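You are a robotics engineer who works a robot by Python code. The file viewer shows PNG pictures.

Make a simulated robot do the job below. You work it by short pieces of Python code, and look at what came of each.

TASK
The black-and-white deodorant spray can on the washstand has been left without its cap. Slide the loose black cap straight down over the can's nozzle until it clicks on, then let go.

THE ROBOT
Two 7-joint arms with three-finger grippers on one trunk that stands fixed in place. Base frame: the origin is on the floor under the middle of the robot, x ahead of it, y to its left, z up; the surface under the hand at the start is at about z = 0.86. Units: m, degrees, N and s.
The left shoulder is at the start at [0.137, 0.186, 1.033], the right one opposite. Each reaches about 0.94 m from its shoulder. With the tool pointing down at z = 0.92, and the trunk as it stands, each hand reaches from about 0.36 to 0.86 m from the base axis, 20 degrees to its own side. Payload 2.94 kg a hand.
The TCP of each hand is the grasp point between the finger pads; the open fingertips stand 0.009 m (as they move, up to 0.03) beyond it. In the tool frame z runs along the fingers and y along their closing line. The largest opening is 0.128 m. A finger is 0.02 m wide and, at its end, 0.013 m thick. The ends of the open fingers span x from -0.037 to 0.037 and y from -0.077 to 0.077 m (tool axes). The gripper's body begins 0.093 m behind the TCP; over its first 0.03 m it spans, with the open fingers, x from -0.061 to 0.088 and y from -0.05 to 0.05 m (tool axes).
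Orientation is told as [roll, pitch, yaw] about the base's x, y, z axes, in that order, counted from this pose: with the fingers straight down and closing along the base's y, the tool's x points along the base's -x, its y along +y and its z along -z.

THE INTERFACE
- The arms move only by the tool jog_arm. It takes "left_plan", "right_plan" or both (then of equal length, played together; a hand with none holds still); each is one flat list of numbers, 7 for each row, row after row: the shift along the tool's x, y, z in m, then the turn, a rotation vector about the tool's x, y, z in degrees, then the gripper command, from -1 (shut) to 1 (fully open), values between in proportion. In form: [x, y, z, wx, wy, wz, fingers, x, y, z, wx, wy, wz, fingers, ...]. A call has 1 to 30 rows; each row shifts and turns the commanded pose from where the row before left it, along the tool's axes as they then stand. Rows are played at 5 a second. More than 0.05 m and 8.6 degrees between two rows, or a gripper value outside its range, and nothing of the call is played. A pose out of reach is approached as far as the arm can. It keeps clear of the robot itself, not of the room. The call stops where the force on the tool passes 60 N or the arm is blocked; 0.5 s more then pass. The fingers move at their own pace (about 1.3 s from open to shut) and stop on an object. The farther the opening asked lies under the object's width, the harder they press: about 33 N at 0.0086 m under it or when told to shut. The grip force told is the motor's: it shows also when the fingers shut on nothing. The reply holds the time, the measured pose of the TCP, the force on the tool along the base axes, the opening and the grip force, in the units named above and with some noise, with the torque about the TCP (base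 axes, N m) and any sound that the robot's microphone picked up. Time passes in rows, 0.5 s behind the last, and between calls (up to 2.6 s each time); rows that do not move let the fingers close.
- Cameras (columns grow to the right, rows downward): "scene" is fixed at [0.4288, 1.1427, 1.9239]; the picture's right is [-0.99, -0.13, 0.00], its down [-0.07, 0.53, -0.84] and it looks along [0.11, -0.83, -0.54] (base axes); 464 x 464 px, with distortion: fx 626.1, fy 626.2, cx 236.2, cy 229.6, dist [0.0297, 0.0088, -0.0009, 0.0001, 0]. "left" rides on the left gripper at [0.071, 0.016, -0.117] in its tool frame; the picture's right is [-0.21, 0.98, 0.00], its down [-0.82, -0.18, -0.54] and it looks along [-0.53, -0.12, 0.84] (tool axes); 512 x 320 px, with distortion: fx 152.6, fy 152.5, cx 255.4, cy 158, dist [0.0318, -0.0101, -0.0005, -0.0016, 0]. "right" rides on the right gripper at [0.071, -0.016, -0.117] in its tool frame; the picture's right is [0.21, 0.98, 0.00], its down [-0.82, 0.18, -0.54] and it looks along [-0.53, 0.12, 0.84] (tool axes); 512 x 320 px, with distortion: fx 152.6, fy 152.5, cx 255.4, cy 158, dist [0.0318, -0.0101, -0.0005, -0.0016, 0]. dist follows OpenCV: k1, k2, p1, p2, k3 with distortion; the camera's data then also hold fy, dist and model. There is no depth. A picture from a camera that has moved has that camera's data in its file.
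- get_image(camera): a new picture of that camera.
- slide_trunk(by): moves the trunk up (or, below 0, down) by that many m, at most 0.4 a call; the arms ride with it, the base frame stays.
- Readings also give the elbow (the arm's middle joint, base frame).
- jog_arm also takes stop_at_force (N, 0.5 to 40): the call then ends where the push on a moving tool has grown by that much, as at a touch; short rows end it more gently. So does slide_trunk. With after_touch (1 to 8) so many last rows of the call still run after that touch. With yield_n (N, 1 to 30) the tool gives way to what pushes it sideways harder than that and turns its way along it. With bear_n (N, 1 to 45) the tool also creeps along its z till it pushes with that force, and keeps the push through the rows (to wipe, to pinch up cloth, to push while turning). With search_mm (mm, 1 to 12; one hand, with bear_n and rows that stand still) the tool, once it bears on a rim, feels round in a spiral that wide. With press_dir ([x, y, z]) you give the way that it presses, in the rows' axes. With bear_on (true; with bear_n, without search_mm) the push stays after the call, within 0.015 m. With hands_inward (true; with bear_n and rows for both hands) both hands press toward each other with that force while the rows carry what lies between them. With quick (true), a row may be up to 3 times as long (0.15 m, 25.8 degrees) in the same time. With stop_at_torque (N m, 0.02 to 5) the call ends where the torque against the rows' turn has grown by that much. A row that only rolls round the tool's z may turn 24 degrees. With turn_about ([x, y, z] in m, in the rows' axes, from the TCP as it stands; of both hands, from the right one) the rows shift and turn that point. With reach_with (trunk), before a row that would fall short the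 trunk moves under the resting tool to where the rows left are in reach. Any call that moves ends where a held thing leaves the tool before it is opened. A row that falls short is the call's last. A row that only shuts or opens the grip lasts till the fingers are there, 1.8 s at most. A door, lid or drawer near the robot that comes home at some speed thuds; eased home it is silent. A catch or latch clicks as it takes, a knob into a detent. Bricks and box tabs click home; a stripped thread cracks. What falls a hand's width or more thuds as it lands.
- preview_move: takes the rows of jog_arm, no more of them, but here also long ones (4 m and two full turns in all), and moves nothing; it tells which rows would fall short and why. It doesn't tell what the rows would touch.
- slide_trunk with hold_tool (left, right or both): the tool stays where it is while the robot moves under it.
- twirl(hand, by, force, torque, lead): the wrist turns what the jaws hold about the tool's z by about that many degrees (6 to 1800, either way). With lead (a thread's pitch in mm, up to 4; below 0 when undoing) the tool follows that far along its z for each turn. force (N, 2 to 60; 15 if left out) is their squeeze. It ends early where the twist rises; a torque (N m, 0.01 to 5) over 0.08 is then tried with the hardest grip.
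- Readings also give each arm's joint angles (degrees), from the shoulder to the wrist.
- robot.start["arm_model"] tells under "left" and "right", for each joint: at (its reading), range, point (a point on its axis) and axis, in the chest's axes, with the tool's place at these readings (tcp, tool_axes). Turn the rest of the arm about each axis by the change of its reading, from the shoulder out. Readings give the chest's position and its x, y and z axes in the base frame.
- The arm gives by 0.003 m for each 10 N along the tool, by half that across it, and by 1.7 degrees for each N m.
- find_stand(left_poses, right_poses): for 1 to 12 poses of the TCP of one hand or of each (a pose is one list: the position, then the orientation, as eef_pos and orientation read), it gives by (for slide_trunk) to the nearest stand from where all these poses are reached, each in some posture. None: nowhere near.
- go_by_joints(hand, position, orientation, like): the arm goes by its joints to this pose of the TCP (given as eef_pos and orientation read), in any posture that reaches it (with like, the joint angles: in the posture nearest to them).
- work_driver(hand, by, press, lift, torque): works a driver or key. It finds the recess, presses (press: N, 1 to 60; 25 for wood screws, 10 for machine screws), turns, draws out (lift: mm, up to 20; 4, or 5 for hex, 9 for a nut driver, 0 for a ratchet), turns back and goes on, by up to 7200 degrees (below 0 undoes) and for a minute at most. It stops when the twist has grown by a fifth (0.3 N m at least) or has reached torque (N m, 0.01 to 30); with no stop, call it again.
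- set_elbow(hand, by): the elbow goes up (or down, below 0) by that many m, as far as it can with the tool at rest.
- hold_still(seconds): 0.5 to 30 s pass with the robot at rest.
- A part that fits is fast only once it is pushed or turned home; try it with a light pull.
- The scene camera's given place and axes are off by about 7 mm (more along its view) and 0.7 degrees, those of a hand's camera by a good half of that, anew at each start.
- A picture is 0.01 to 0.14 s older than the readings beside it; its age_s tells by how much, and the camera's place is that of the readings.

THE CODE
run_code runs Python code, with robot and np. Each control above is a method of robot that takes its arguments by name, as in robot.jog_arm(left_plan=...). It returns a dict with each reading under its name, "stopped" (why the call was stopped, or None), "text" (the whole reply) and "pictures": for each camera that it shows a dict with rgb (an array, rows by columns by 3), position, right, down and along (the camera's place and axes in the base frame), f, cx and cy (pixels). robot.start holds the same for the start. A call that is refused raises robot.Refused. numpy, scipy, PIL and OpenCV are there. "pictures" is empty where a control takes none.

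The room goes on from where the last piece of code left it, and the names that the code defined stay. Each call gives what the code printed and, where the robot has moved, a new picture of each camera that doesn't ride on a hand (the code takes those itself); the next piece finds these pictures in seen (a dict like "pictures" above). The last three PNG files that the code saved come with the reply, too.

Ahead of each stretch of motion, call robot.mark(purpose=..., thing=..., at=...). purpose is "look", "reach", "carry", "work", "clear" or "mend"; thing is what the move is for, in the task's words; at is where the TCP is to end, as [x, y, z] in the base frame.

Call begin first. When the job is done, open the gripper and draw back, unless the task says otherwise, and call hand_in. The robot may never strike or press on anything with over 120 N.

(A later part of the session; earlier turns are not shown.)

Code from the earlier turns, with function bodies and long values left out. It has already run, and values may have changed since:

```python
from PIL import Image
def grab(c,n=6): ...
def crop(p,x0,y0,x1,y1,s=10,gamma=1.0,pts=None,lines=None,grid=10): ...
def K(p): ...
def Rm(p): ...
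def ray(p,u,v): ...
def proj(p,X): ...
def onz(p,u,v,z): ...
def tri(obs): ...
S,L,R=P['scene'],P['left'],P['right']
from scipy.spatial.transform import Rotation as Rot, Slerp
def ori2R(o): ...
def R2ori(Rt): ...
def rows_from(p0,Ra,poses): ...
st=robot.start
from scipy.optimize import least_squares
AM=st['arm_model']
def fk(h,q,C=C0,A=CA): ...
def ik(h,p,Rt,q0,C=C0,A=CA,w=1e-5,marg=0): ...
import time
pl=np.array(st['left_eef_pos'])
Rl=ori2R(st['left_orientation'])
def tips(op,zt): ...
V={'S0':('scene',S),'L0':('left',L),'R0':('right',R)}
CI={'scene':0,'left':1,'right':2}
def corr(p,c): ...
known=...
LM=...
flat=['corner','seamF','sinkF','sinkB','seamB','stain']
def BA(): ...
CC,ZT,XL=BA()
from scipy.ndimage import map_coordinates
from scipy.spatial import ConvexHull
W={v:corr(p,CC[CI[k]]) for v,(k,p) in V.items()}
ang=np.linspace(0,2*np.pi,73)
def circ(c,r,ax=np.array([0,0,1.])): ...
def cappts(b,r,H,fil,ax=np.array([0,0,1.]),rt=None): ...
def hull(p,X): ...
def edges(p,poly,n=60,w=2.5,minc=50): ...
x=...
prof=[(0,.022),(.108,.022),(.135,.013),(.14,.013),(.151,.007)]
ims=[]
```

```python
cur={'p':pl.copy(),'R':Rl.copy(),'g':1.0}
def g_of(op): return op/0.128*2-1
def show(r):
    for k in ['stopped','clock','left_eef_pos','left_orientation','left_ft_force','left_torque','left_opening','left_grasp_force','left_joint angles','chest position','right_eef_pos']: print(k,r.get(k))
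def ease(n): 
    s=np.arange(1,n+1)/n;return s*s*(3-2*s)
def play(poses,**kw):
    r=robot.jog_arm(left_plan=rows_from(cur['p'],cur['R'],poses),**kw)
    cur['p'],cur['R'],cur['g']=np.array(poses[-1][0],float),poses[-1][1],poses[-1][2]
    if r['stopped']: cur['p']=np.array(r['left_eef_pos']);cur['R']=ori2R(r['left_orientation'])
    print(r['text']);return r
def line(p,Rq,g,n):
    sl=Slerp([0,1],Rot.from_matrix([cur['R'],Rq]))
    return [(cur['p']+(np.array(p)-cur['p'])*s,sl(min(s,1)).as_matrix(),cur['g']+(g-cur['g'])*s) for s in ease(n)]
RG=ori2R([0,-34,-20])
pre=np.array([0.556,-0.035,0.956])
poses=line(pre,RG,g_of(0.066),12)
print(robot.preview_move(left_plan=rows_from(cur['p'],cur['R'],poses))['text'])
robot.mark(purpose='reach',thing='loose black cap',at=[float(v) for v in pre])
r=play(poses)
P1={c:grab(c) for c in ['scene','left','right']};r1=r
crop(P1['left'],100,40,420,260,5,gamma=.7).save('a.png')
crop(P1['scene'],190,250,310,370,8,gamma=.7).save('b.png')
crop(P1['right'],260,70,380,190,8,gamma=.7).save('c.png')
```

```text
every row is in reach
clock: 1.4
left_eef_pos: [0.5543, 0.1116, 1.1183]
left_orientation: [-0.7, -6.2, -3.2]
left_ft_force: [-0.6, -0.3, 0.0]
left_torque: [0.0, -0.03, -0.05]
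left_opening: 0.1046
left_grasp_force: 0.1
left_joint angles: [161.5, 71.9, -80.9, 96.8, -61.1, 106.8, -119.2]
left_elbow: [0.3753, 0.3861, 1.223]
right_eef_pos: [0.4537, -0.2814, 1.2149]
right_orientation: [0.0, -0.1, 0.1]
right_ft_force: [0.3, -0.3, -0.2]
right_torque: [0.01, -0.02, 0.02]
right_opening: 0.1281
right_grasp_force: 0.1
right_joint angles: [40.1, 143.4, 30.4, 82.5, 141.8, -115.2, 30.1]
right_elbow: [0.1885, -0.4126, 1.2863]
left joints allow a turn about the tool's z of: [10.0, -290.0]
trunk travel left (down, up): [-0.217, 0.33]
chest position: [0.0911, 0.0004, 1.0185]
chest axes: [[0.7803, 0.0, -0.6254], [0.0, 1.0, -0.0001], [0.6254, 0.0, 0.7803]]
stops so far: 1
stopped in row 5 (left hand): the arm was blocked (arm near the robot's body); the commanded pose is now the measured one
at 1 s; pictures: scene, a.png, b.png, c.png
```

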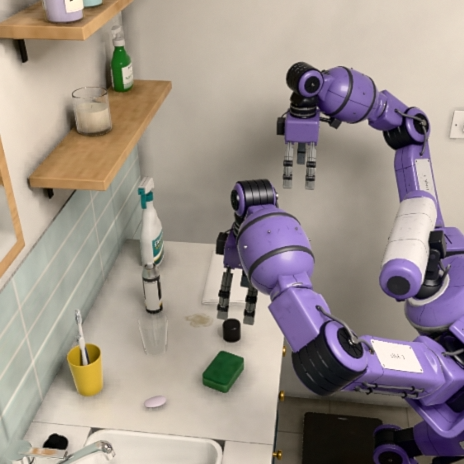

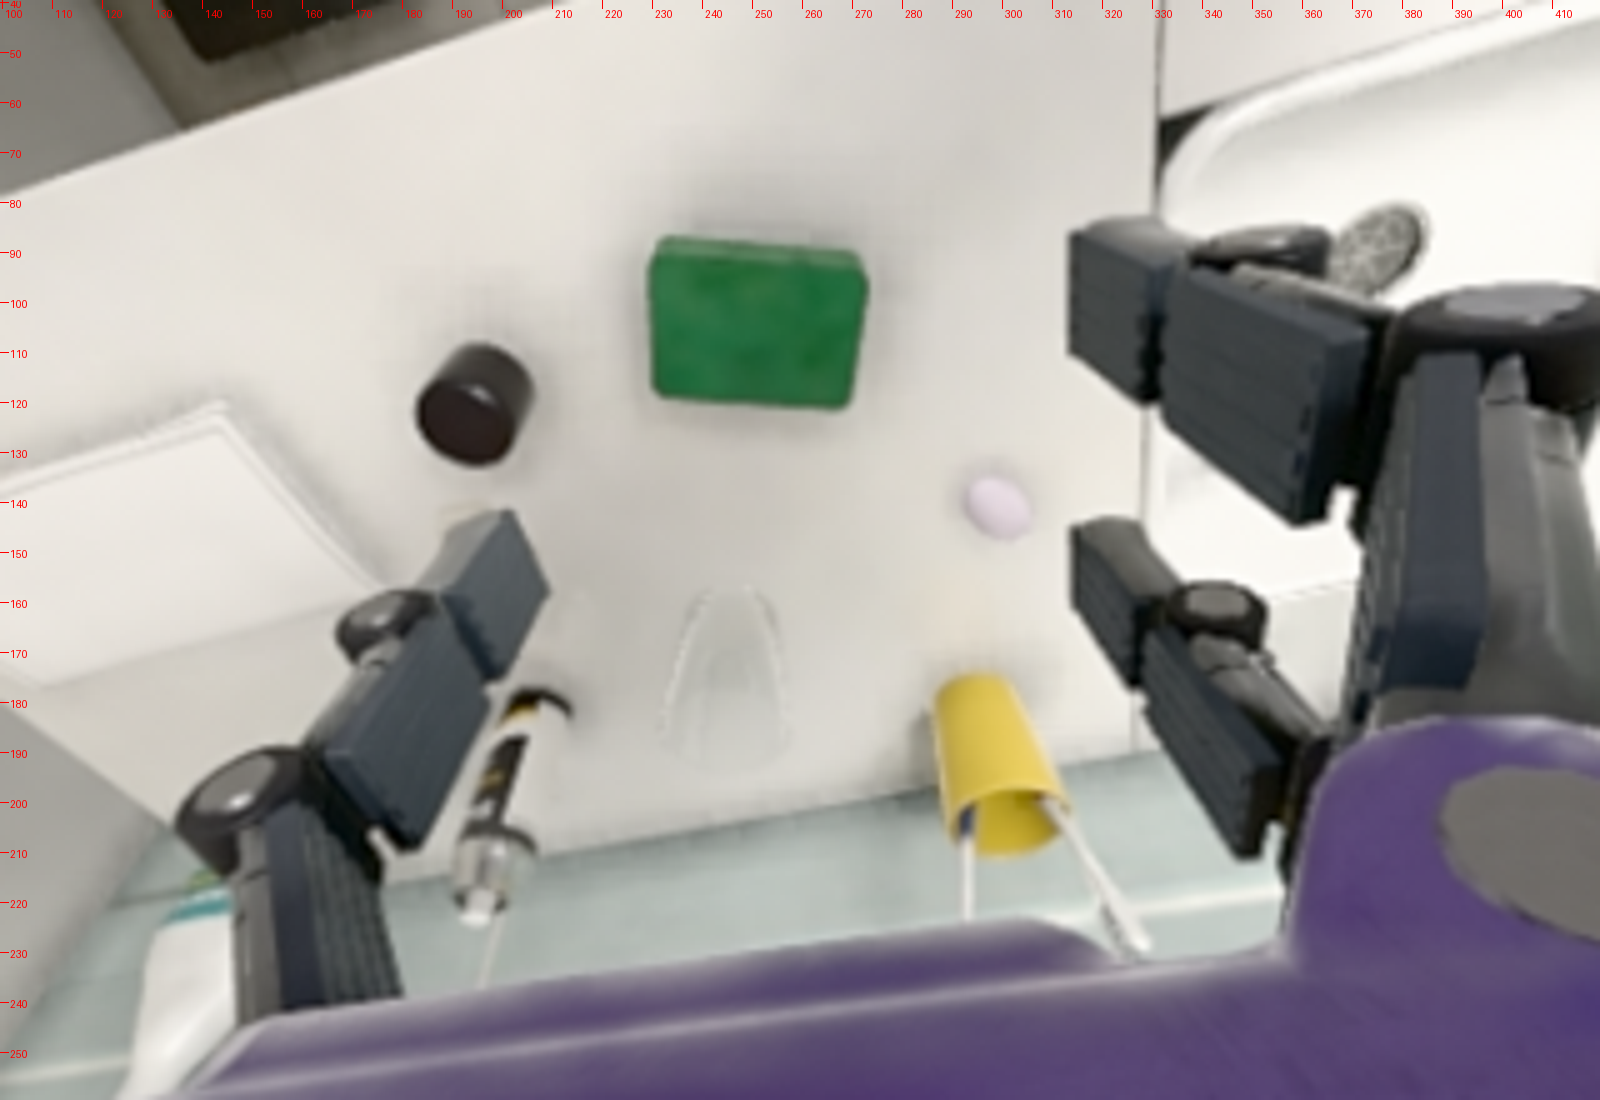

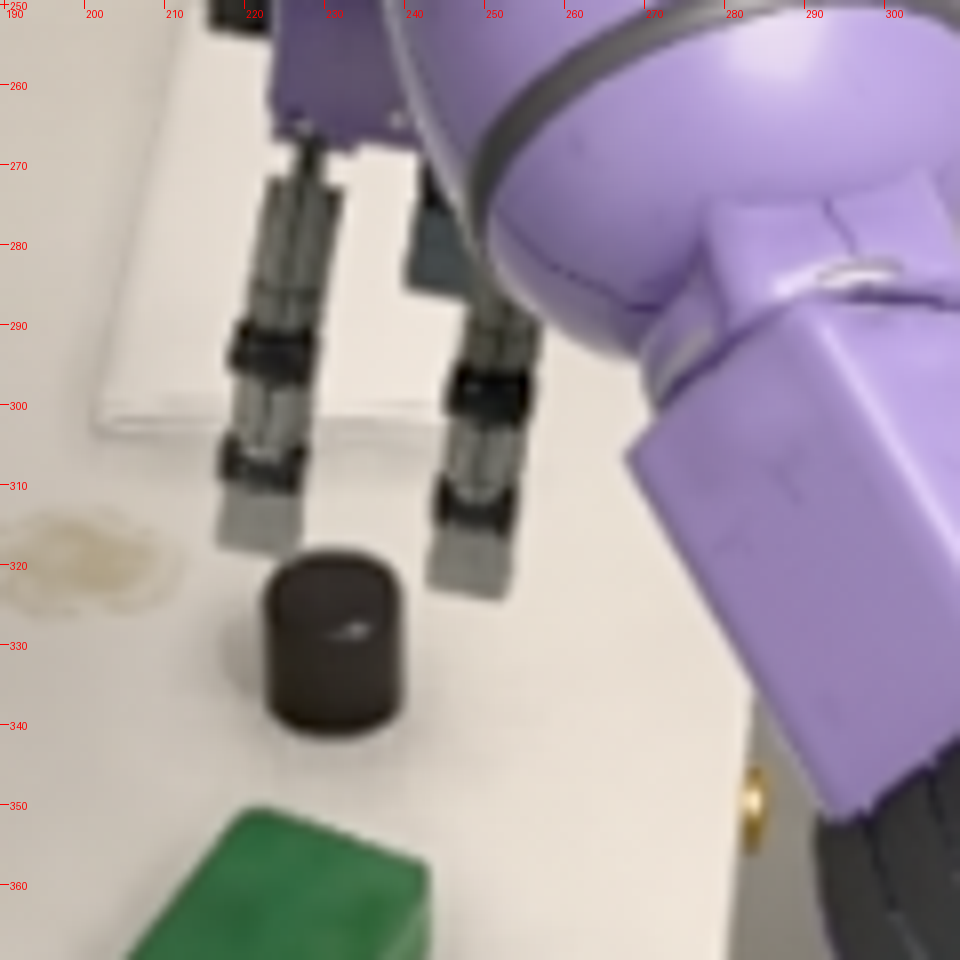

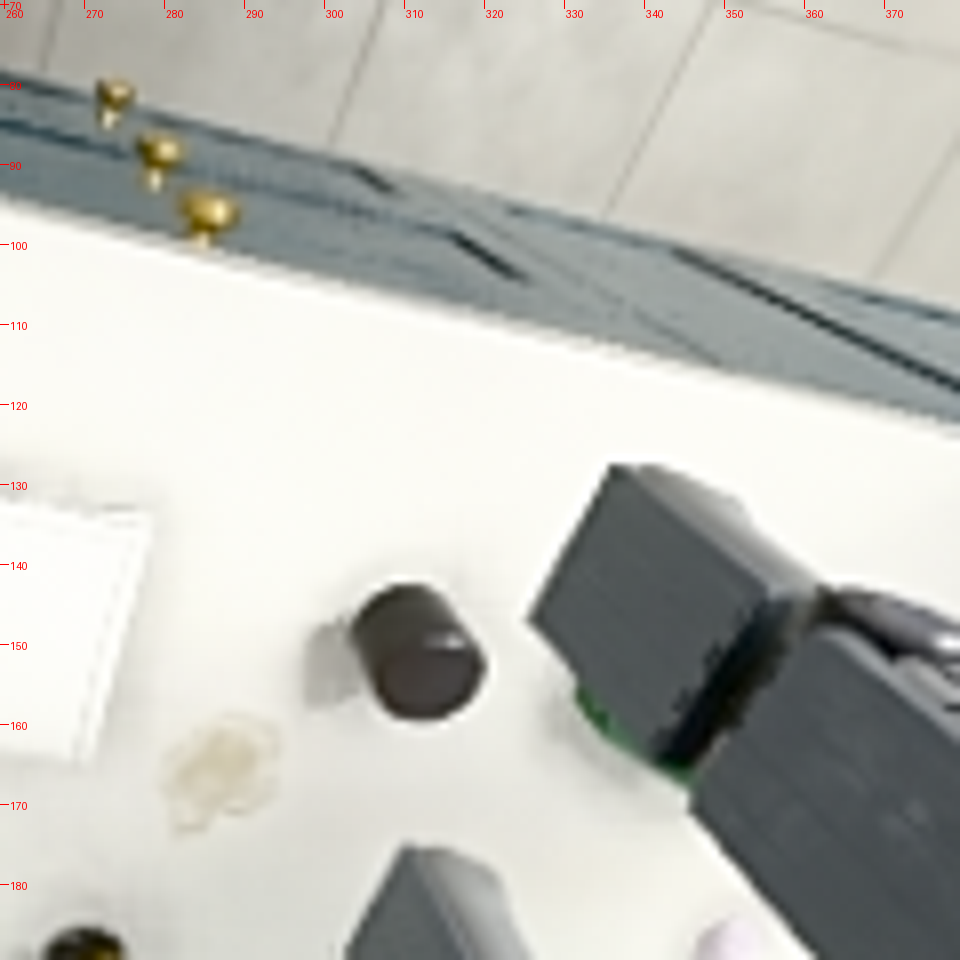

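```python
print(r['stopped'],cur)
def ony(p,u,v,y):
    d=ray(p,u,v); return p['position']+d*(y-p['position'][1])/d[1]
for y in [0.08,0.1,0.13,0.16]: print(ony(W['S0'],397.5,286,y),ony(W['S0'],420,212,-y))
crop(P1['scene'],200,140,464,464,4).save('a.png')
crop(P1['left'],0,0,512,320,3,grid=20).save('b.png')
crop(P1['right'],0,0,512,320,3,grid=20).save('c.png')
cur['g']=g_of(0.1046)
poses=line(pre,RG,g_of(0.066),12)
q=np.array(r['left_joint angles'])
for p,Rq,_ in poses:
    q,e=ik('left',p,Rq,q);f=fk('left',q);print(q.round(0),f[2][3],f[2][5])
print(robot.preview_move(left_plan=rows_from(cur['p'],cur['R'],poses))['text'])
```

```text
stopped in row 5 (left hand): the arm was blocked (arm near the robot's body); the commanded pose is now the measured one {'p': array([0.5543, 0.1116, 1.1183]), 'R': array([[-0.9926,  0.0571,  0.1071],
       [ 0.0555,  0.9983, -0.0182],
       [-0.108 , -0.0121, -0.9941]]), 'g': np.float64(0.03125)}
[0.2355 0.08   1.143 ] [ 0.1843 -0.08    1.2293]
[0.239  0.1    1.1575] [ 0.1803 -0.1     1.2181]
[0.2443 0.13   1.1792] [ 0.1745 -0.13    1.2014]
[0.2497 0.16   1.2009] [ 0.1686 -0.16    1.1846]
[ 161.   72.  -81.   98.  -62.  106. -119.] [0.3783 0.387  1.2204] [0.5266 0.1136 1.3514]
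[ 161.   72.  -81.  100.  -63.  104. -118.] [0.3793 0.3877 1.2183] [0.5206 0.1072 1.3418]
[ 160.   72.  -81.  103.  -64.  101. -117.] [0.3812 0.3882 1.2152] [0.5117 0.0977 1.3269]
[ 159.   72.  -80.  107.  -67.   97. -116.] [0.3843 0.3879 1.2115] [0.5007 0.0861 1.3077]
[ 158.   71.  -81.  111.  -71.   92. -114.] [0.3887 0.3861 1.2073] [0.4885 0.0732 1.2852]
[ 156.   71.  -80.  115.  -75.   88. -112.] [0.3953 0.3825 1.2017] [0.476  0.0601 1.2606]
[ 155.   69.  -81.  119.  -80.   85. -109.] [0.4025 0.3769 1.1969] [0.464  0.0473 1.2351]
[ 153.   68.  -81.  122.  -85.   82. -106.] [0.4112 0.3698 1.1907] [0.4531 0.0355 1.2104]
[ 151.   66.  -82.  125.  -90.   80. -104.] [0.4197 0.362  1.1847] [0.4439 0.0254 1.1881]
[ 150.   65.  -83.  127.  -95.   78. -101.] [0.4269 0.3547 1.1794] [0.437  0.0175 1.1699]
[ 149.   64.  -83.  128.  -98.   77. -100.] [0.4317 0.3494 1.176 ] [0.4325 0.0123 1.1577]
[149.  63. -83. 128. -99.  77. -99.] [0.4335 0.3473 1.1747] [0.4309 0.0105 1.1533]
every row is in reach
at 1 s; pictures: scene, a.png, b.png, c.png
```

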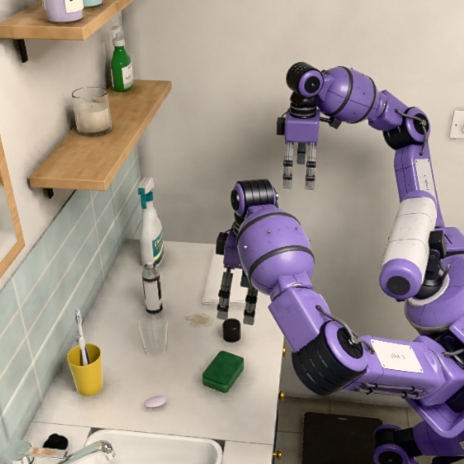

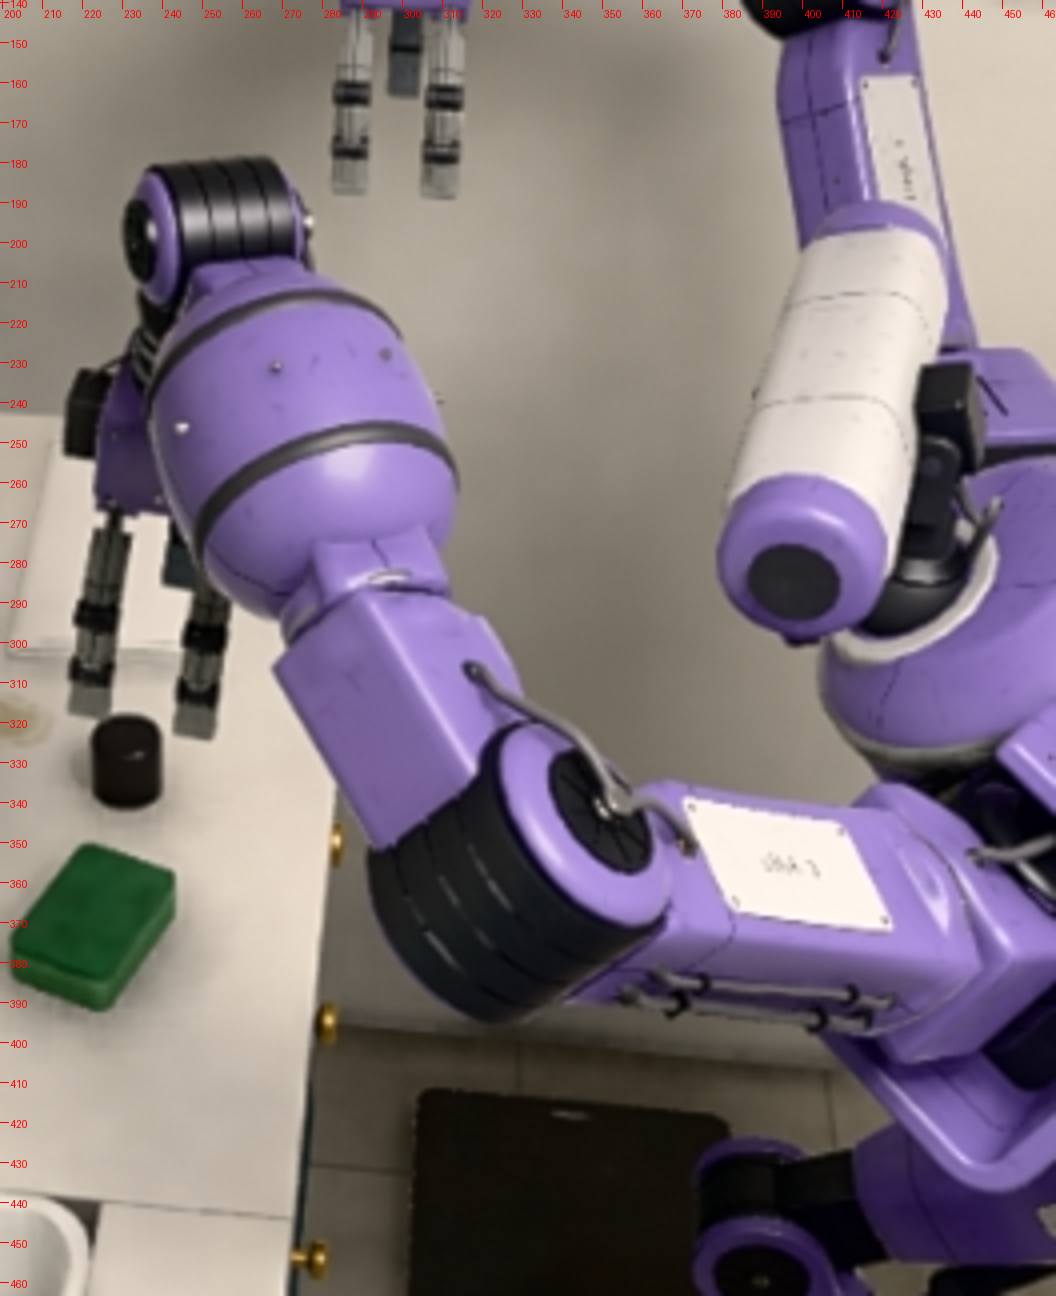

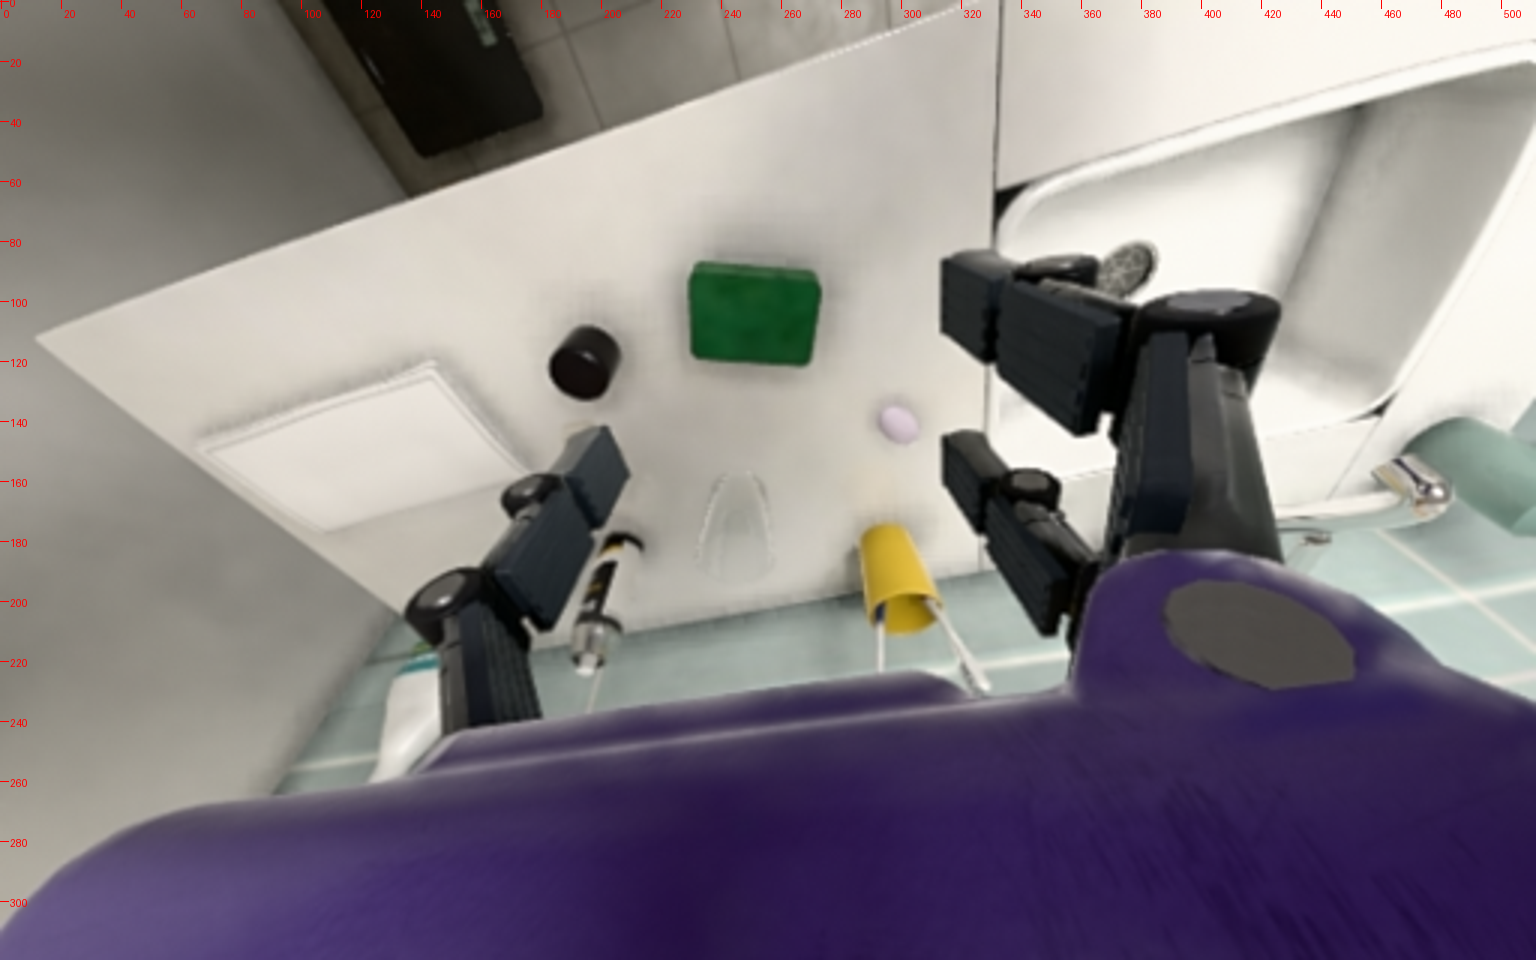

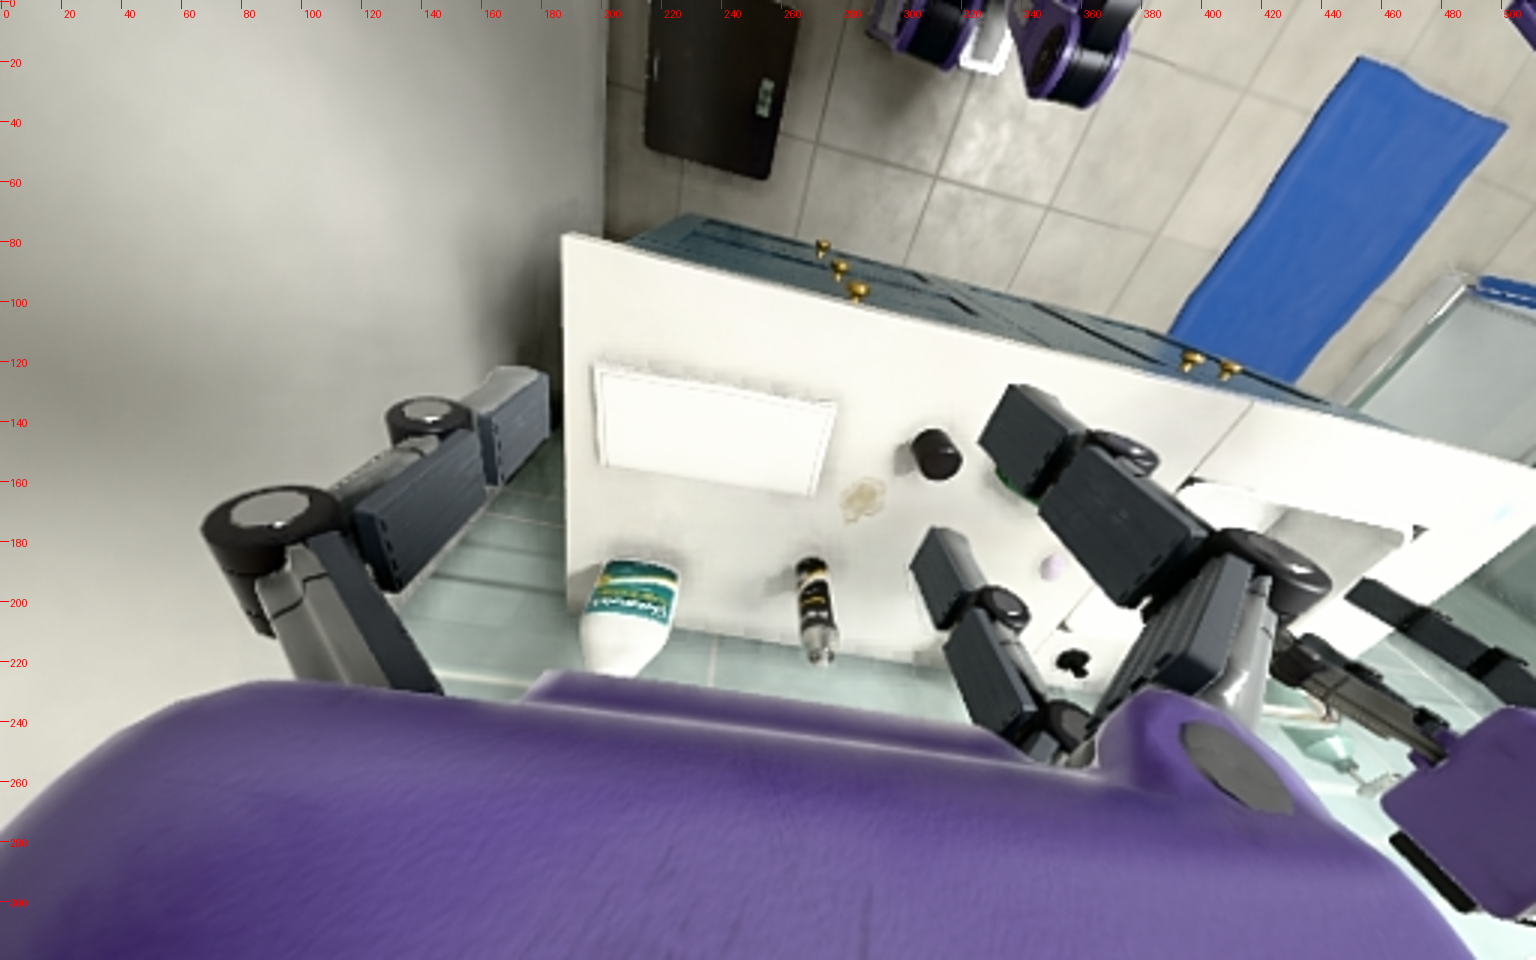

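```python
pre=np.array([0.580,-0.044,0.962])
sl=Slerp([0,1],Rot.from_matrix([cur['R'],RG]))
poses=[(cur['p']+(pre-cur['p'])*s,sl(min(s,1)**1.5).as_matrix(),cur['g']+(g_of(.066)-cur['g'])*s) for s in ease(16)]
q=np.array(r['left_joint angles'])
for p,Rq,_ in poses[::2]:
    q,e=ik('left',p,Rq,q);print(q.round(1))
print(robot.preview_move(left_plan=rows_from(cur['p'],cur['R'],poses))['text'])
robot.mark(purpose='reach',thing='loose black cap',at=[float(v) for v in pre])
r=play(poses)
P2={c:grab(c) for c in ['scene','left','right']};r2=r
crop(P2['left'],100,20,420,240,5,gamma=.7).save('a.png')
crop(P2['scene'],190,250,310,370,8,gamma=.7).save('b.png')
crop(P2['right'],260,70,380,190,8,gamma=.7).save('c.png')
```

```text
[ 161.4   71.7  -81.    97.   -61.2  106.6 -119.1]
[ 160.5   70.9  -81.1   98.6  -62.1  104.3 -118. ]
[ 159.    69.8  -81.3  102.   -64.6   99.9 -116.2]
[ 157.2   68.4  -81.5  106.7  -69.1   93.9 -114.1]
[ 155.1   66.8  -82.   112.   -75.7   87.5 -111.3]
[ 153.1   64.9  -82.9  117.   -84.1   81.7 -108. ]
[ 151.2   63.2  -84.   120.9  -92.4   77.7 -104.8]
[ 150.    62.   -84.8  122.9  -98.    75.7 -102.6]
every row is in reach
clock: 2.5
left_eef_pos: [0.5555, 0.1049, 1.1102]
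left_orientation: [-0.8, -6.2, -3.1]
left_ft_force: [-0.1, 0.0, -0.5]
left_torque: [0.02, 0.01, 0.02]
left_opening: 0.0983
left_grasp_force: 0.2
left_joint angles: [160.9, 71.4, -80.7, 97.3, -61.3, 106.1, -118.4]
left_elbow: [0.3813, 0.3844, 1.2159]
right_eef_pos: [0.4539, -0.2813, 1.2149]
right_orientation: [0.0, -0.1, 0.1]
right_ft_force: [0.2, -0.1, 0.9]
right_torque: [0.01, 0.01, 0.01]
right_opening: 0.1281
right_grasp_force: 0.1
right_joint angles: [40.1, 143.4, 30.4, 82.5, 141.8, -115.2, 30.1]
right_elbow: [0.1885, -0.4126, 1.2863]
left joints allow a turn about the tool's z of: [0.0, -290.0]
trunk travel left (down, up): [-0.217, 0.33]
chest position: [0.0912, 0.0004, 1.0184]
chest axes: [[0.7802, -0.0001, -0.6255], [0.0, 1.0, -0.0001], [0.6255, 0.0001, 0.7802]]
stops so far: 2
stopped in row 4 (left hand): the arm was blocked (arm near the robot's body); the commanded pose is now the measured one
at 2 s; pictures: scene, a.png, b.png, c.png
```

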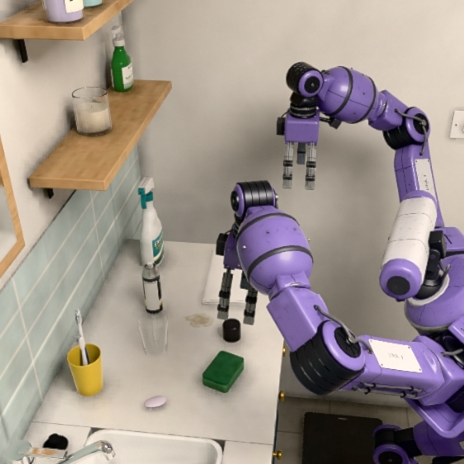

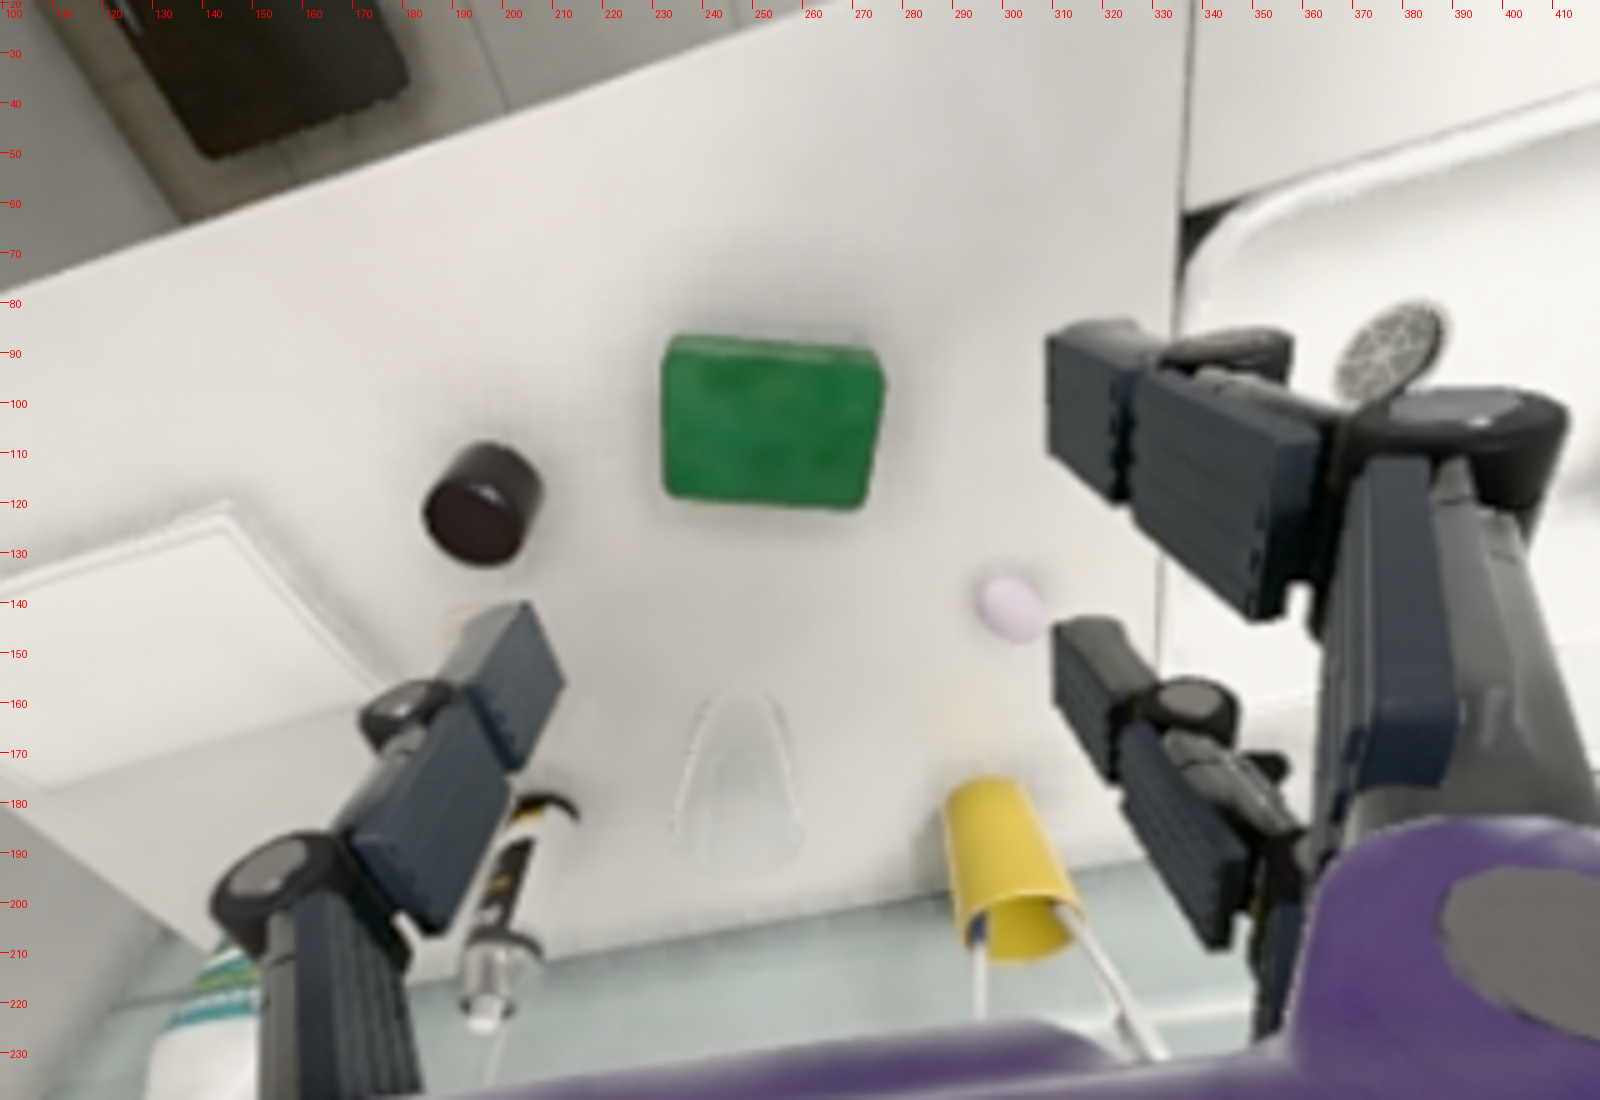

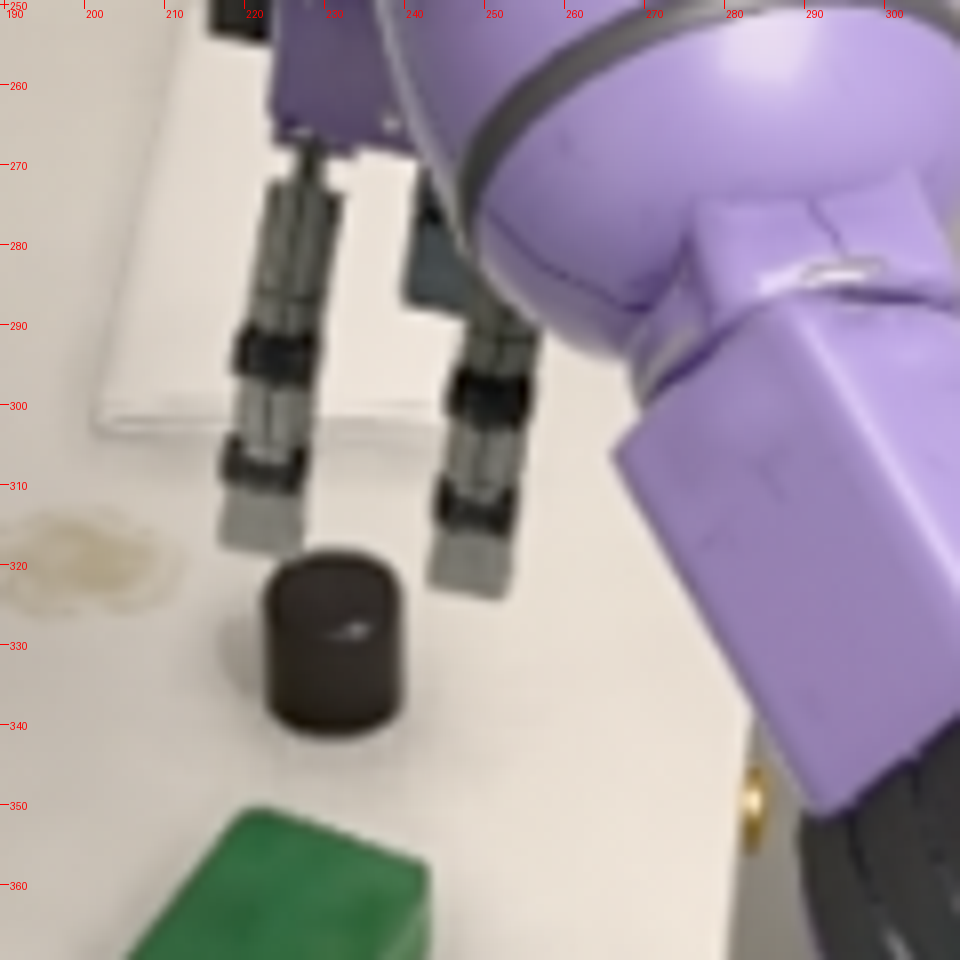

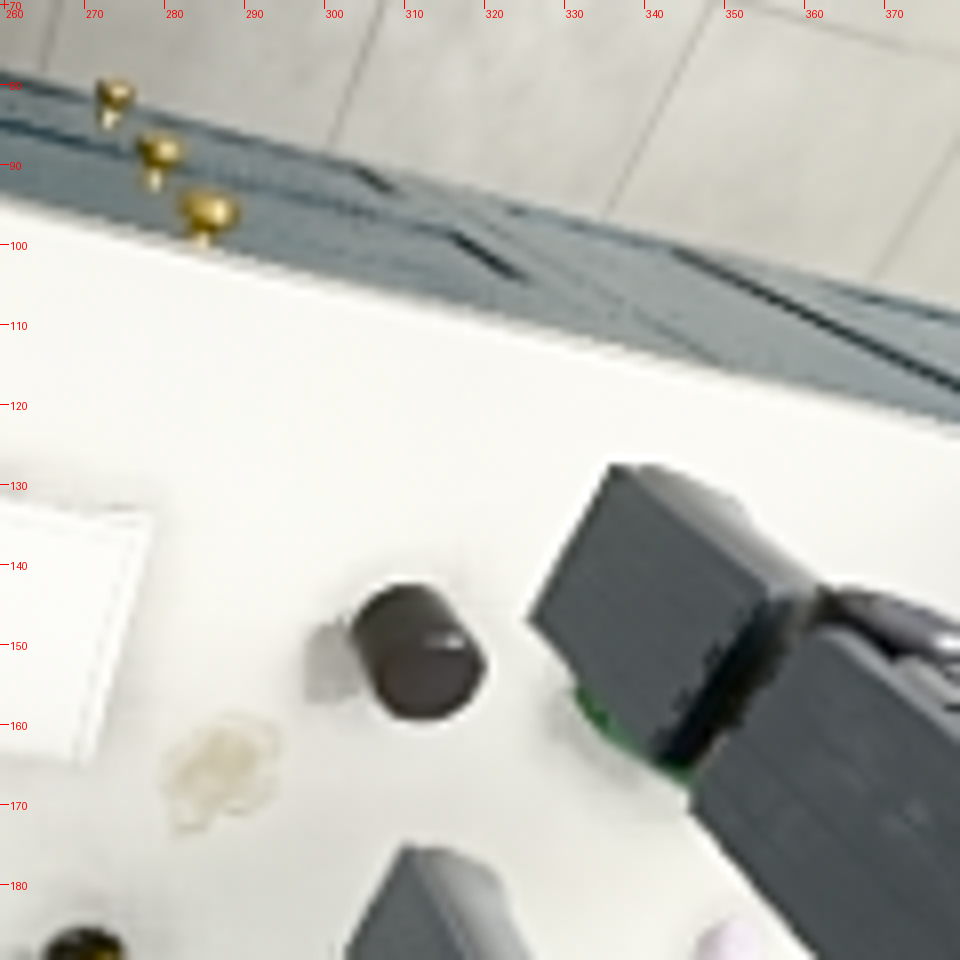

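```python
cur['g']=g_of(0.0983)
q=np.array(r['left_joint angles']);f0=fk('left',q)
for i in range(7):
    for d in [-20,-6,6,20]:
        poses=[]
        for s in np.linspace(0,1,21)[1:]:
            qq=q.copy();qq[i]+=d*s;f=fk('left',qq);poses.append((f[0],f[1],cur['g']))
        print(i+1,d,robot.preview_move(left_plan=rows_from(f0[0],f0[1],poses))['text'][:260])
```

```text
1 -20 every row is in reach
1 -6 every row is in reach
1 6 every row is in reach
1 20 every row is in reach
2 -20 every row is in reach
2 -6 every row is in reach
2 6 every row is in reach
2 20 every row is in reach
3 -20 every row is in reach
3 -6 every row is in reach
3 6 every row is in reach
3 20 every row is in reach
4 -20 every row is in reach
4 -6 every row is in reach
4 6 every row is in reach
4 20 every row is in reach
5 -20 every row is in reach
5 -6 every row is in reach
5 6 every row is in reach
5 20 every row is in reach
6 -20 every row is in reach
6 -6 every row is in reach
6 6 every row is in reach
6 20 left hand would fall short: row 16, 17, 18, 19, 20 (row 16: joint 1, 6 at its end (1 is at the shoulder); short by 0.004 m and 1.0 degrees; the last pose is in reach with the trunk moved by 0.05 m; with reach_with the robot looks for a place from which the row
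7 -20 every row is in reach
7 -6 every row is in reach
7 6 every row is in reach
7 20 every row is in reach
at 2 s; pictures: scene
```

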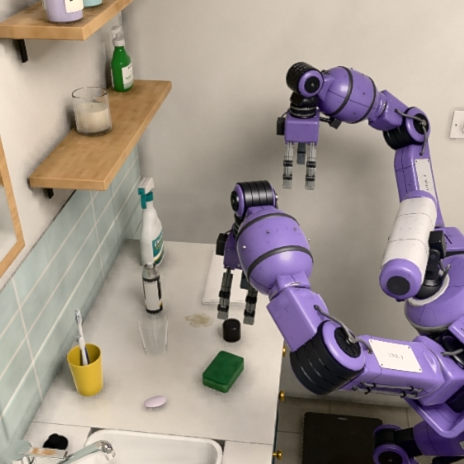

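```python
pre=np.array([0.578,-0.042,0.98])
q0=np.array(r['left_joint angles']);qt,e=ik('left',pre,RG,np.array([148,62,-82,122,-98,77,-103.]))
print(qt,e)
for s in np.linspace(0,1,6):
    f=fk('left',q0+(qt-q0)*s);print(f[0],R2ori(f[1]))
robot.mark(purpose='reach',thing='loose black cap',at=[float(v) for v in pre])
try:
    r=robot.go_by_joints(hand='left',position=[float(v) for v in pre],orientation=[0,-34,-20],like=[float(v) for v in qt])
    print(r['text'])
    cur['p']=pre.copy();cur['R']=RG.copy()
    if r['stopped']: cur['p']=np.array(r['left_eef_pos']);cur['R']=ori2R(r['left_orientation'])
    P3={c:grab(c) for c in ['scene','left','right']};r3=r
    crop(P3['left'],100,0,420,220,5,gamma=.7).save('a.png')
    crop(P3['scene'],190,250,310,370,8,gamma=.7).save('b.png')
    crop(P3['right'],260,70,380,190,8,gamma=.7).save('c.png')
except robot.Refused as ex: print(ex)
```

```text
[ 149.2957   62.2151  -81.4314  122.4649  -96.9687   78.0436 -103.8953] 7.270832344486902e-08
[0.5548 0.1057 1.113 ] [-0.8831 -6.1552 -3.0143]
[0.5721 0.0812 1.0822] [  0.9895 -12.2642  -4.0879]
[0.5845 0.0545 1.0536] [  1.9815 -18.2923  -6.5622]
[0.5906 0.0249 1.027 ] [  2.1503 -24.0138 -10.2092]
[ 0.5889 -0.0075  1.0025] [  1.504  -29.2779 -14.7791]
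[ 0.578 -0.042  0.98 ] [ -0. -34. -20.]
it found no way there; nothing moved
at 2 s; pictures: scene
```

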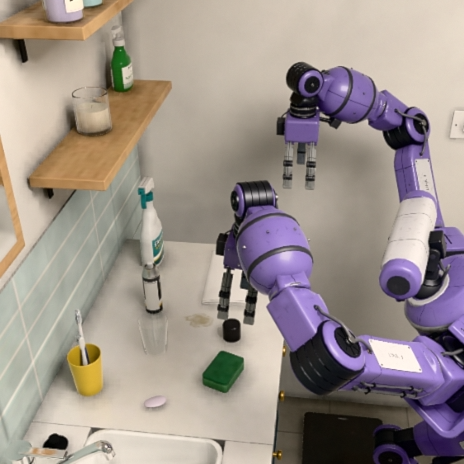

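```python
def fs(p,o,h='left'):
    return robot.find_stand(**{h+'_poses':[[float(v) for v in list(p)+list(o)]]})['by']
t0=time.time()
print('start',fs(pl,[0,0,0]),'now',fs(r['left_eef_pos'],r['left_orientation']),'pre',fs(pre,[0,-34,-20]),'grasp',fs([.588,-.045,.904],[0,-34,-20]),'can',fs([.809,-.129,1.068],[0,-34,-20]),fs([.809,-.129,1.02],[0,-34,-20]))
print(time.time()-t0)
for o in [[0,0,0],[0,-34,-20],[0,-34,20]]:
  print(o)
  for y in [0.25,0.1,0.0,-0.05]:
    print(y,[fs([x,y,0.98],o) for x in [0.5,0.58,0.66,0.74]])
print(time.time()-t0)
for a in [20,40,60,80]:
    print(a,robot.preview_move(left_plan=[0,0,0,0,0,a/20,0.5]*20)['text'][:300])
print(robot.start['text'])
```

```text
start 0.0 now 0.0 pre 0.0 grasp 0.0 can 0.1 0.0
0.9780673980712891
[0, 0, 0]
0.25 [0.0, 0.0, 0.0, 0.1]
0.1 [0.0, -0.1, 0.1, 0.1]
0.0 [-0.1, -0.1, 0.1, 0.1]
-0.05 [-0.1, -0.1, 0.1, None]
[0, -34, -20]
0.25 [0.0, 0.0, 0.0, 0.0]
0.1 [0.0, 0.0, 0.0, 0.0]
0.0 [0.0, 0.0, 0.0, 0.0]
-0.05 [0.0, 0.0, 0.0, 0.0]
[0, -34, 20]
0.25 [0.0, 0.0, 0.0, 0.0]
0.1 [0.0, -0.1, -0.1, 0.0]
0.0 [0.0, 0.0, -0.1, 0.1]
-0.05 [0.0, 0.0, -0.1, 0.1]
8.423884391784668
20 every row is in reach
40 every row is in reach
60 left hand would fall short: row 19, 20 (row 19: the arm would meet the robot's body; short by 0.0 m and 3.0 degrees; the last pose is in reach with the trunk moved by -0.05 m; with reach_with the robot looks for a place from which the rows are in reach)
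80 left hand would fall short: row 15, 16, 17, 18, 19, 20 (row 15: the arm would meet the robot's body; short by 0.0 m and 4.0 degrees; the last pose is in reach with the trunk moved by -0.05 m; with reach_with the robot looks for a place from which the rows are in reach)
clock: 0.0
left_eef_pos: [0.5536, 0.1437, 1.1514]
left_orientation: [0.0, 0.0, 0.0]
left_ft_force: [-0.5, 0.5, -0.1]
left_torque: [0.01, 0.0, -0.01]
left_opening: 0.1276
left_grasp_force: 0.0
left_joint angles: [164.5, 71.1, -83.2, 87.3, -57.1, 115.2, -121.9]
left_elbow: [0.3731, 0.3827, 1.2292]
right_eef_pos: [0.454, -0.2815, 1.2148]
right_orientation: [0.0, 0.0, 0.1]
right_ft_force: [1.0, -0.1, -1.1]
right_torque: [0.0, 0.01, 0.02]
right_opening: 0.1281
right_grasp_force: 0.0
right_joint angles: [40.1, 143.4, 30.4, 82.5, 141.8, -115.2, 30.1]
right_elbow: [0.1885, -0.4126, 1.2863]
trunk travel left (down, up): [-0.217, 0.33]
chest position: [0.0912, 0.0003, 1.0184]
chest axes: [[0.7802, 0.0, -0.6255], [0.0, 1.0, 0.0], [0.6255, 0.0, 0.7802]]
at 2 s; pictures: scene
```

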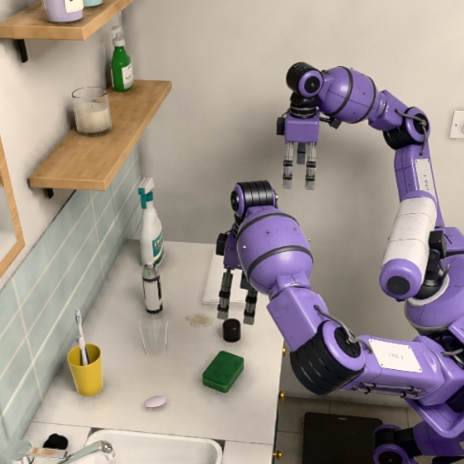

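```python
pre=np.array([0.580,-0.044,0.962])
q0=np.array(r['left_joint angles']);qt,e=ik('left',pre,RG,np.array([148,62,-82,122,-98,77,-103.]))
f0=fk('left',q0);off=cur['p']-f0[0]
sa=[.04,.13,.26,.42,.58,.73,.86,.95,1];sw=[.24,.49,.7,.84,.93,.98,1,1,1]
poses=[]
for a,w in zip(sa,sw):
    qq=q0+(qt-q0)*np.array([a]*5+[w,w]);f=fk('left',qq)
    poses.append((f[0]+off*(1-a),Rot.from_matrix(f[1]).as_matrix(),cur['g']+(g_of(.066)-cur['g'])*np.clip((a-.2)/.6,0,1)))
poses[-1]=(pre,RG,g_of(.066))
rw=np.array(rows_from(cur['p'],cur['R'],poses)).reshape(-1,7)
print(np.linalg.norm(rw[:,:3],axis=1),np.linalg.norm(rw[:,3:6],axis=1))
for p,Rq,g in poses: print(p,R2ori(Rq),g)
robot.mark(purpose='reach',thing='loose black cap',at=[float(v) for v in pre])
r=play(poses)
P3={c:grab(c) for c in ['scene','left','right']};r3=r
crop(P3['left'],100,0,420,220,5,gamma=.7).save('a.png')
crop(P3['scene'],190,250,310,370,8,gamma=.7).save('b.png')
crop(P3['right'],260,70,380,190,8,gamma=.7).save('c.png')
```

```text
[0.0303 0.0343 0.034  0.0332 0.0306 0.0271 0.0225 0.015  0.0082] [6.8709 6.0002 4.6971 4.8352 5.3376 5.5186 5.1433 3.7607 2.083 ]
[0.5695 0.0783 1.106 ] [-6.0875 -9.764   0.3008] 0.5359375
[0.5845 0.0496 1.0947] [-10.2642 -13.8441   2.7842] 0.5359375
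[0.5956 0.0235 1.076 ] [-12.4011 -18.065    3.2062] 0.48546874999999995
[0.6004 0.0028 1.0505] [-11.7572 -22.3412   0.8085] 0.3508854166666666
[ 0.5997 -0.0138  1.0248] [ -9.8037 -26.1604  -3.2713] 0.21630208333333334
[ 0.5952 -0.0266  1.0013] [ -7.0189 -29.3409  -8.3468] 0.0901302083333333
[ 0.5889 -0.0358  0.9818] [ -3.9336 -31.7624 -13.595 ] 0.03125
[ 0.5834 -0.041   0.9688] [ -1.3775 -33.2317 -17.6776] 0.03125
[ 0.58  -0.044  0.962] [ -0. -34. -20.] 0.03125
clock: 4.7
left_eef_pos: [0.5804, -0.0437, 0.963]
left_orientation: [0.1, -34.1, -20.1]
left_ft_force: [0.5, -0.4, -0.1]
left_torque: [0.01, 0.02, 0.0]
left_opening: 0.0654
left_grasp_force: 0.0
left_joint angles: [161.5, 61.6, -98.8, 123.2, -95.3, 66.3, -101.3]
left_elbow: [0.4129, 0.3295, 1.2267]
right_eef_pos: [0.454, -0.2815, 1.2148]
right_orientation: [0.0, 0.0, 0.1]
right_ft_force: [-0.3, -0.8, -0.3]
right_torque: [0.01, -0.01, -0.01]
right_opening: 0.1281
right_grasp_force: 0.2
right_joint angles: [40.1, 143.3, 30.4, 82.5, 141.8, -115.1, 30.1]
right_elbow: [0.1885, -0.4126, 1.2863]
left joints allow a turn about the tool's z of: [70.0, -40.0]
trunk travel left (down, up): [-0.217, 0.33]
chest position: [0.0913, 0.0003, 1.0186]
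chest axes: [[0.7802, 0.0, -0.6255], [0.0, 1.0, 0.0], [0.6255, 0.0, 0.7802]]
stops so far: 2
at 5 s; pictures: scene, a.png, b.png, c.png
```

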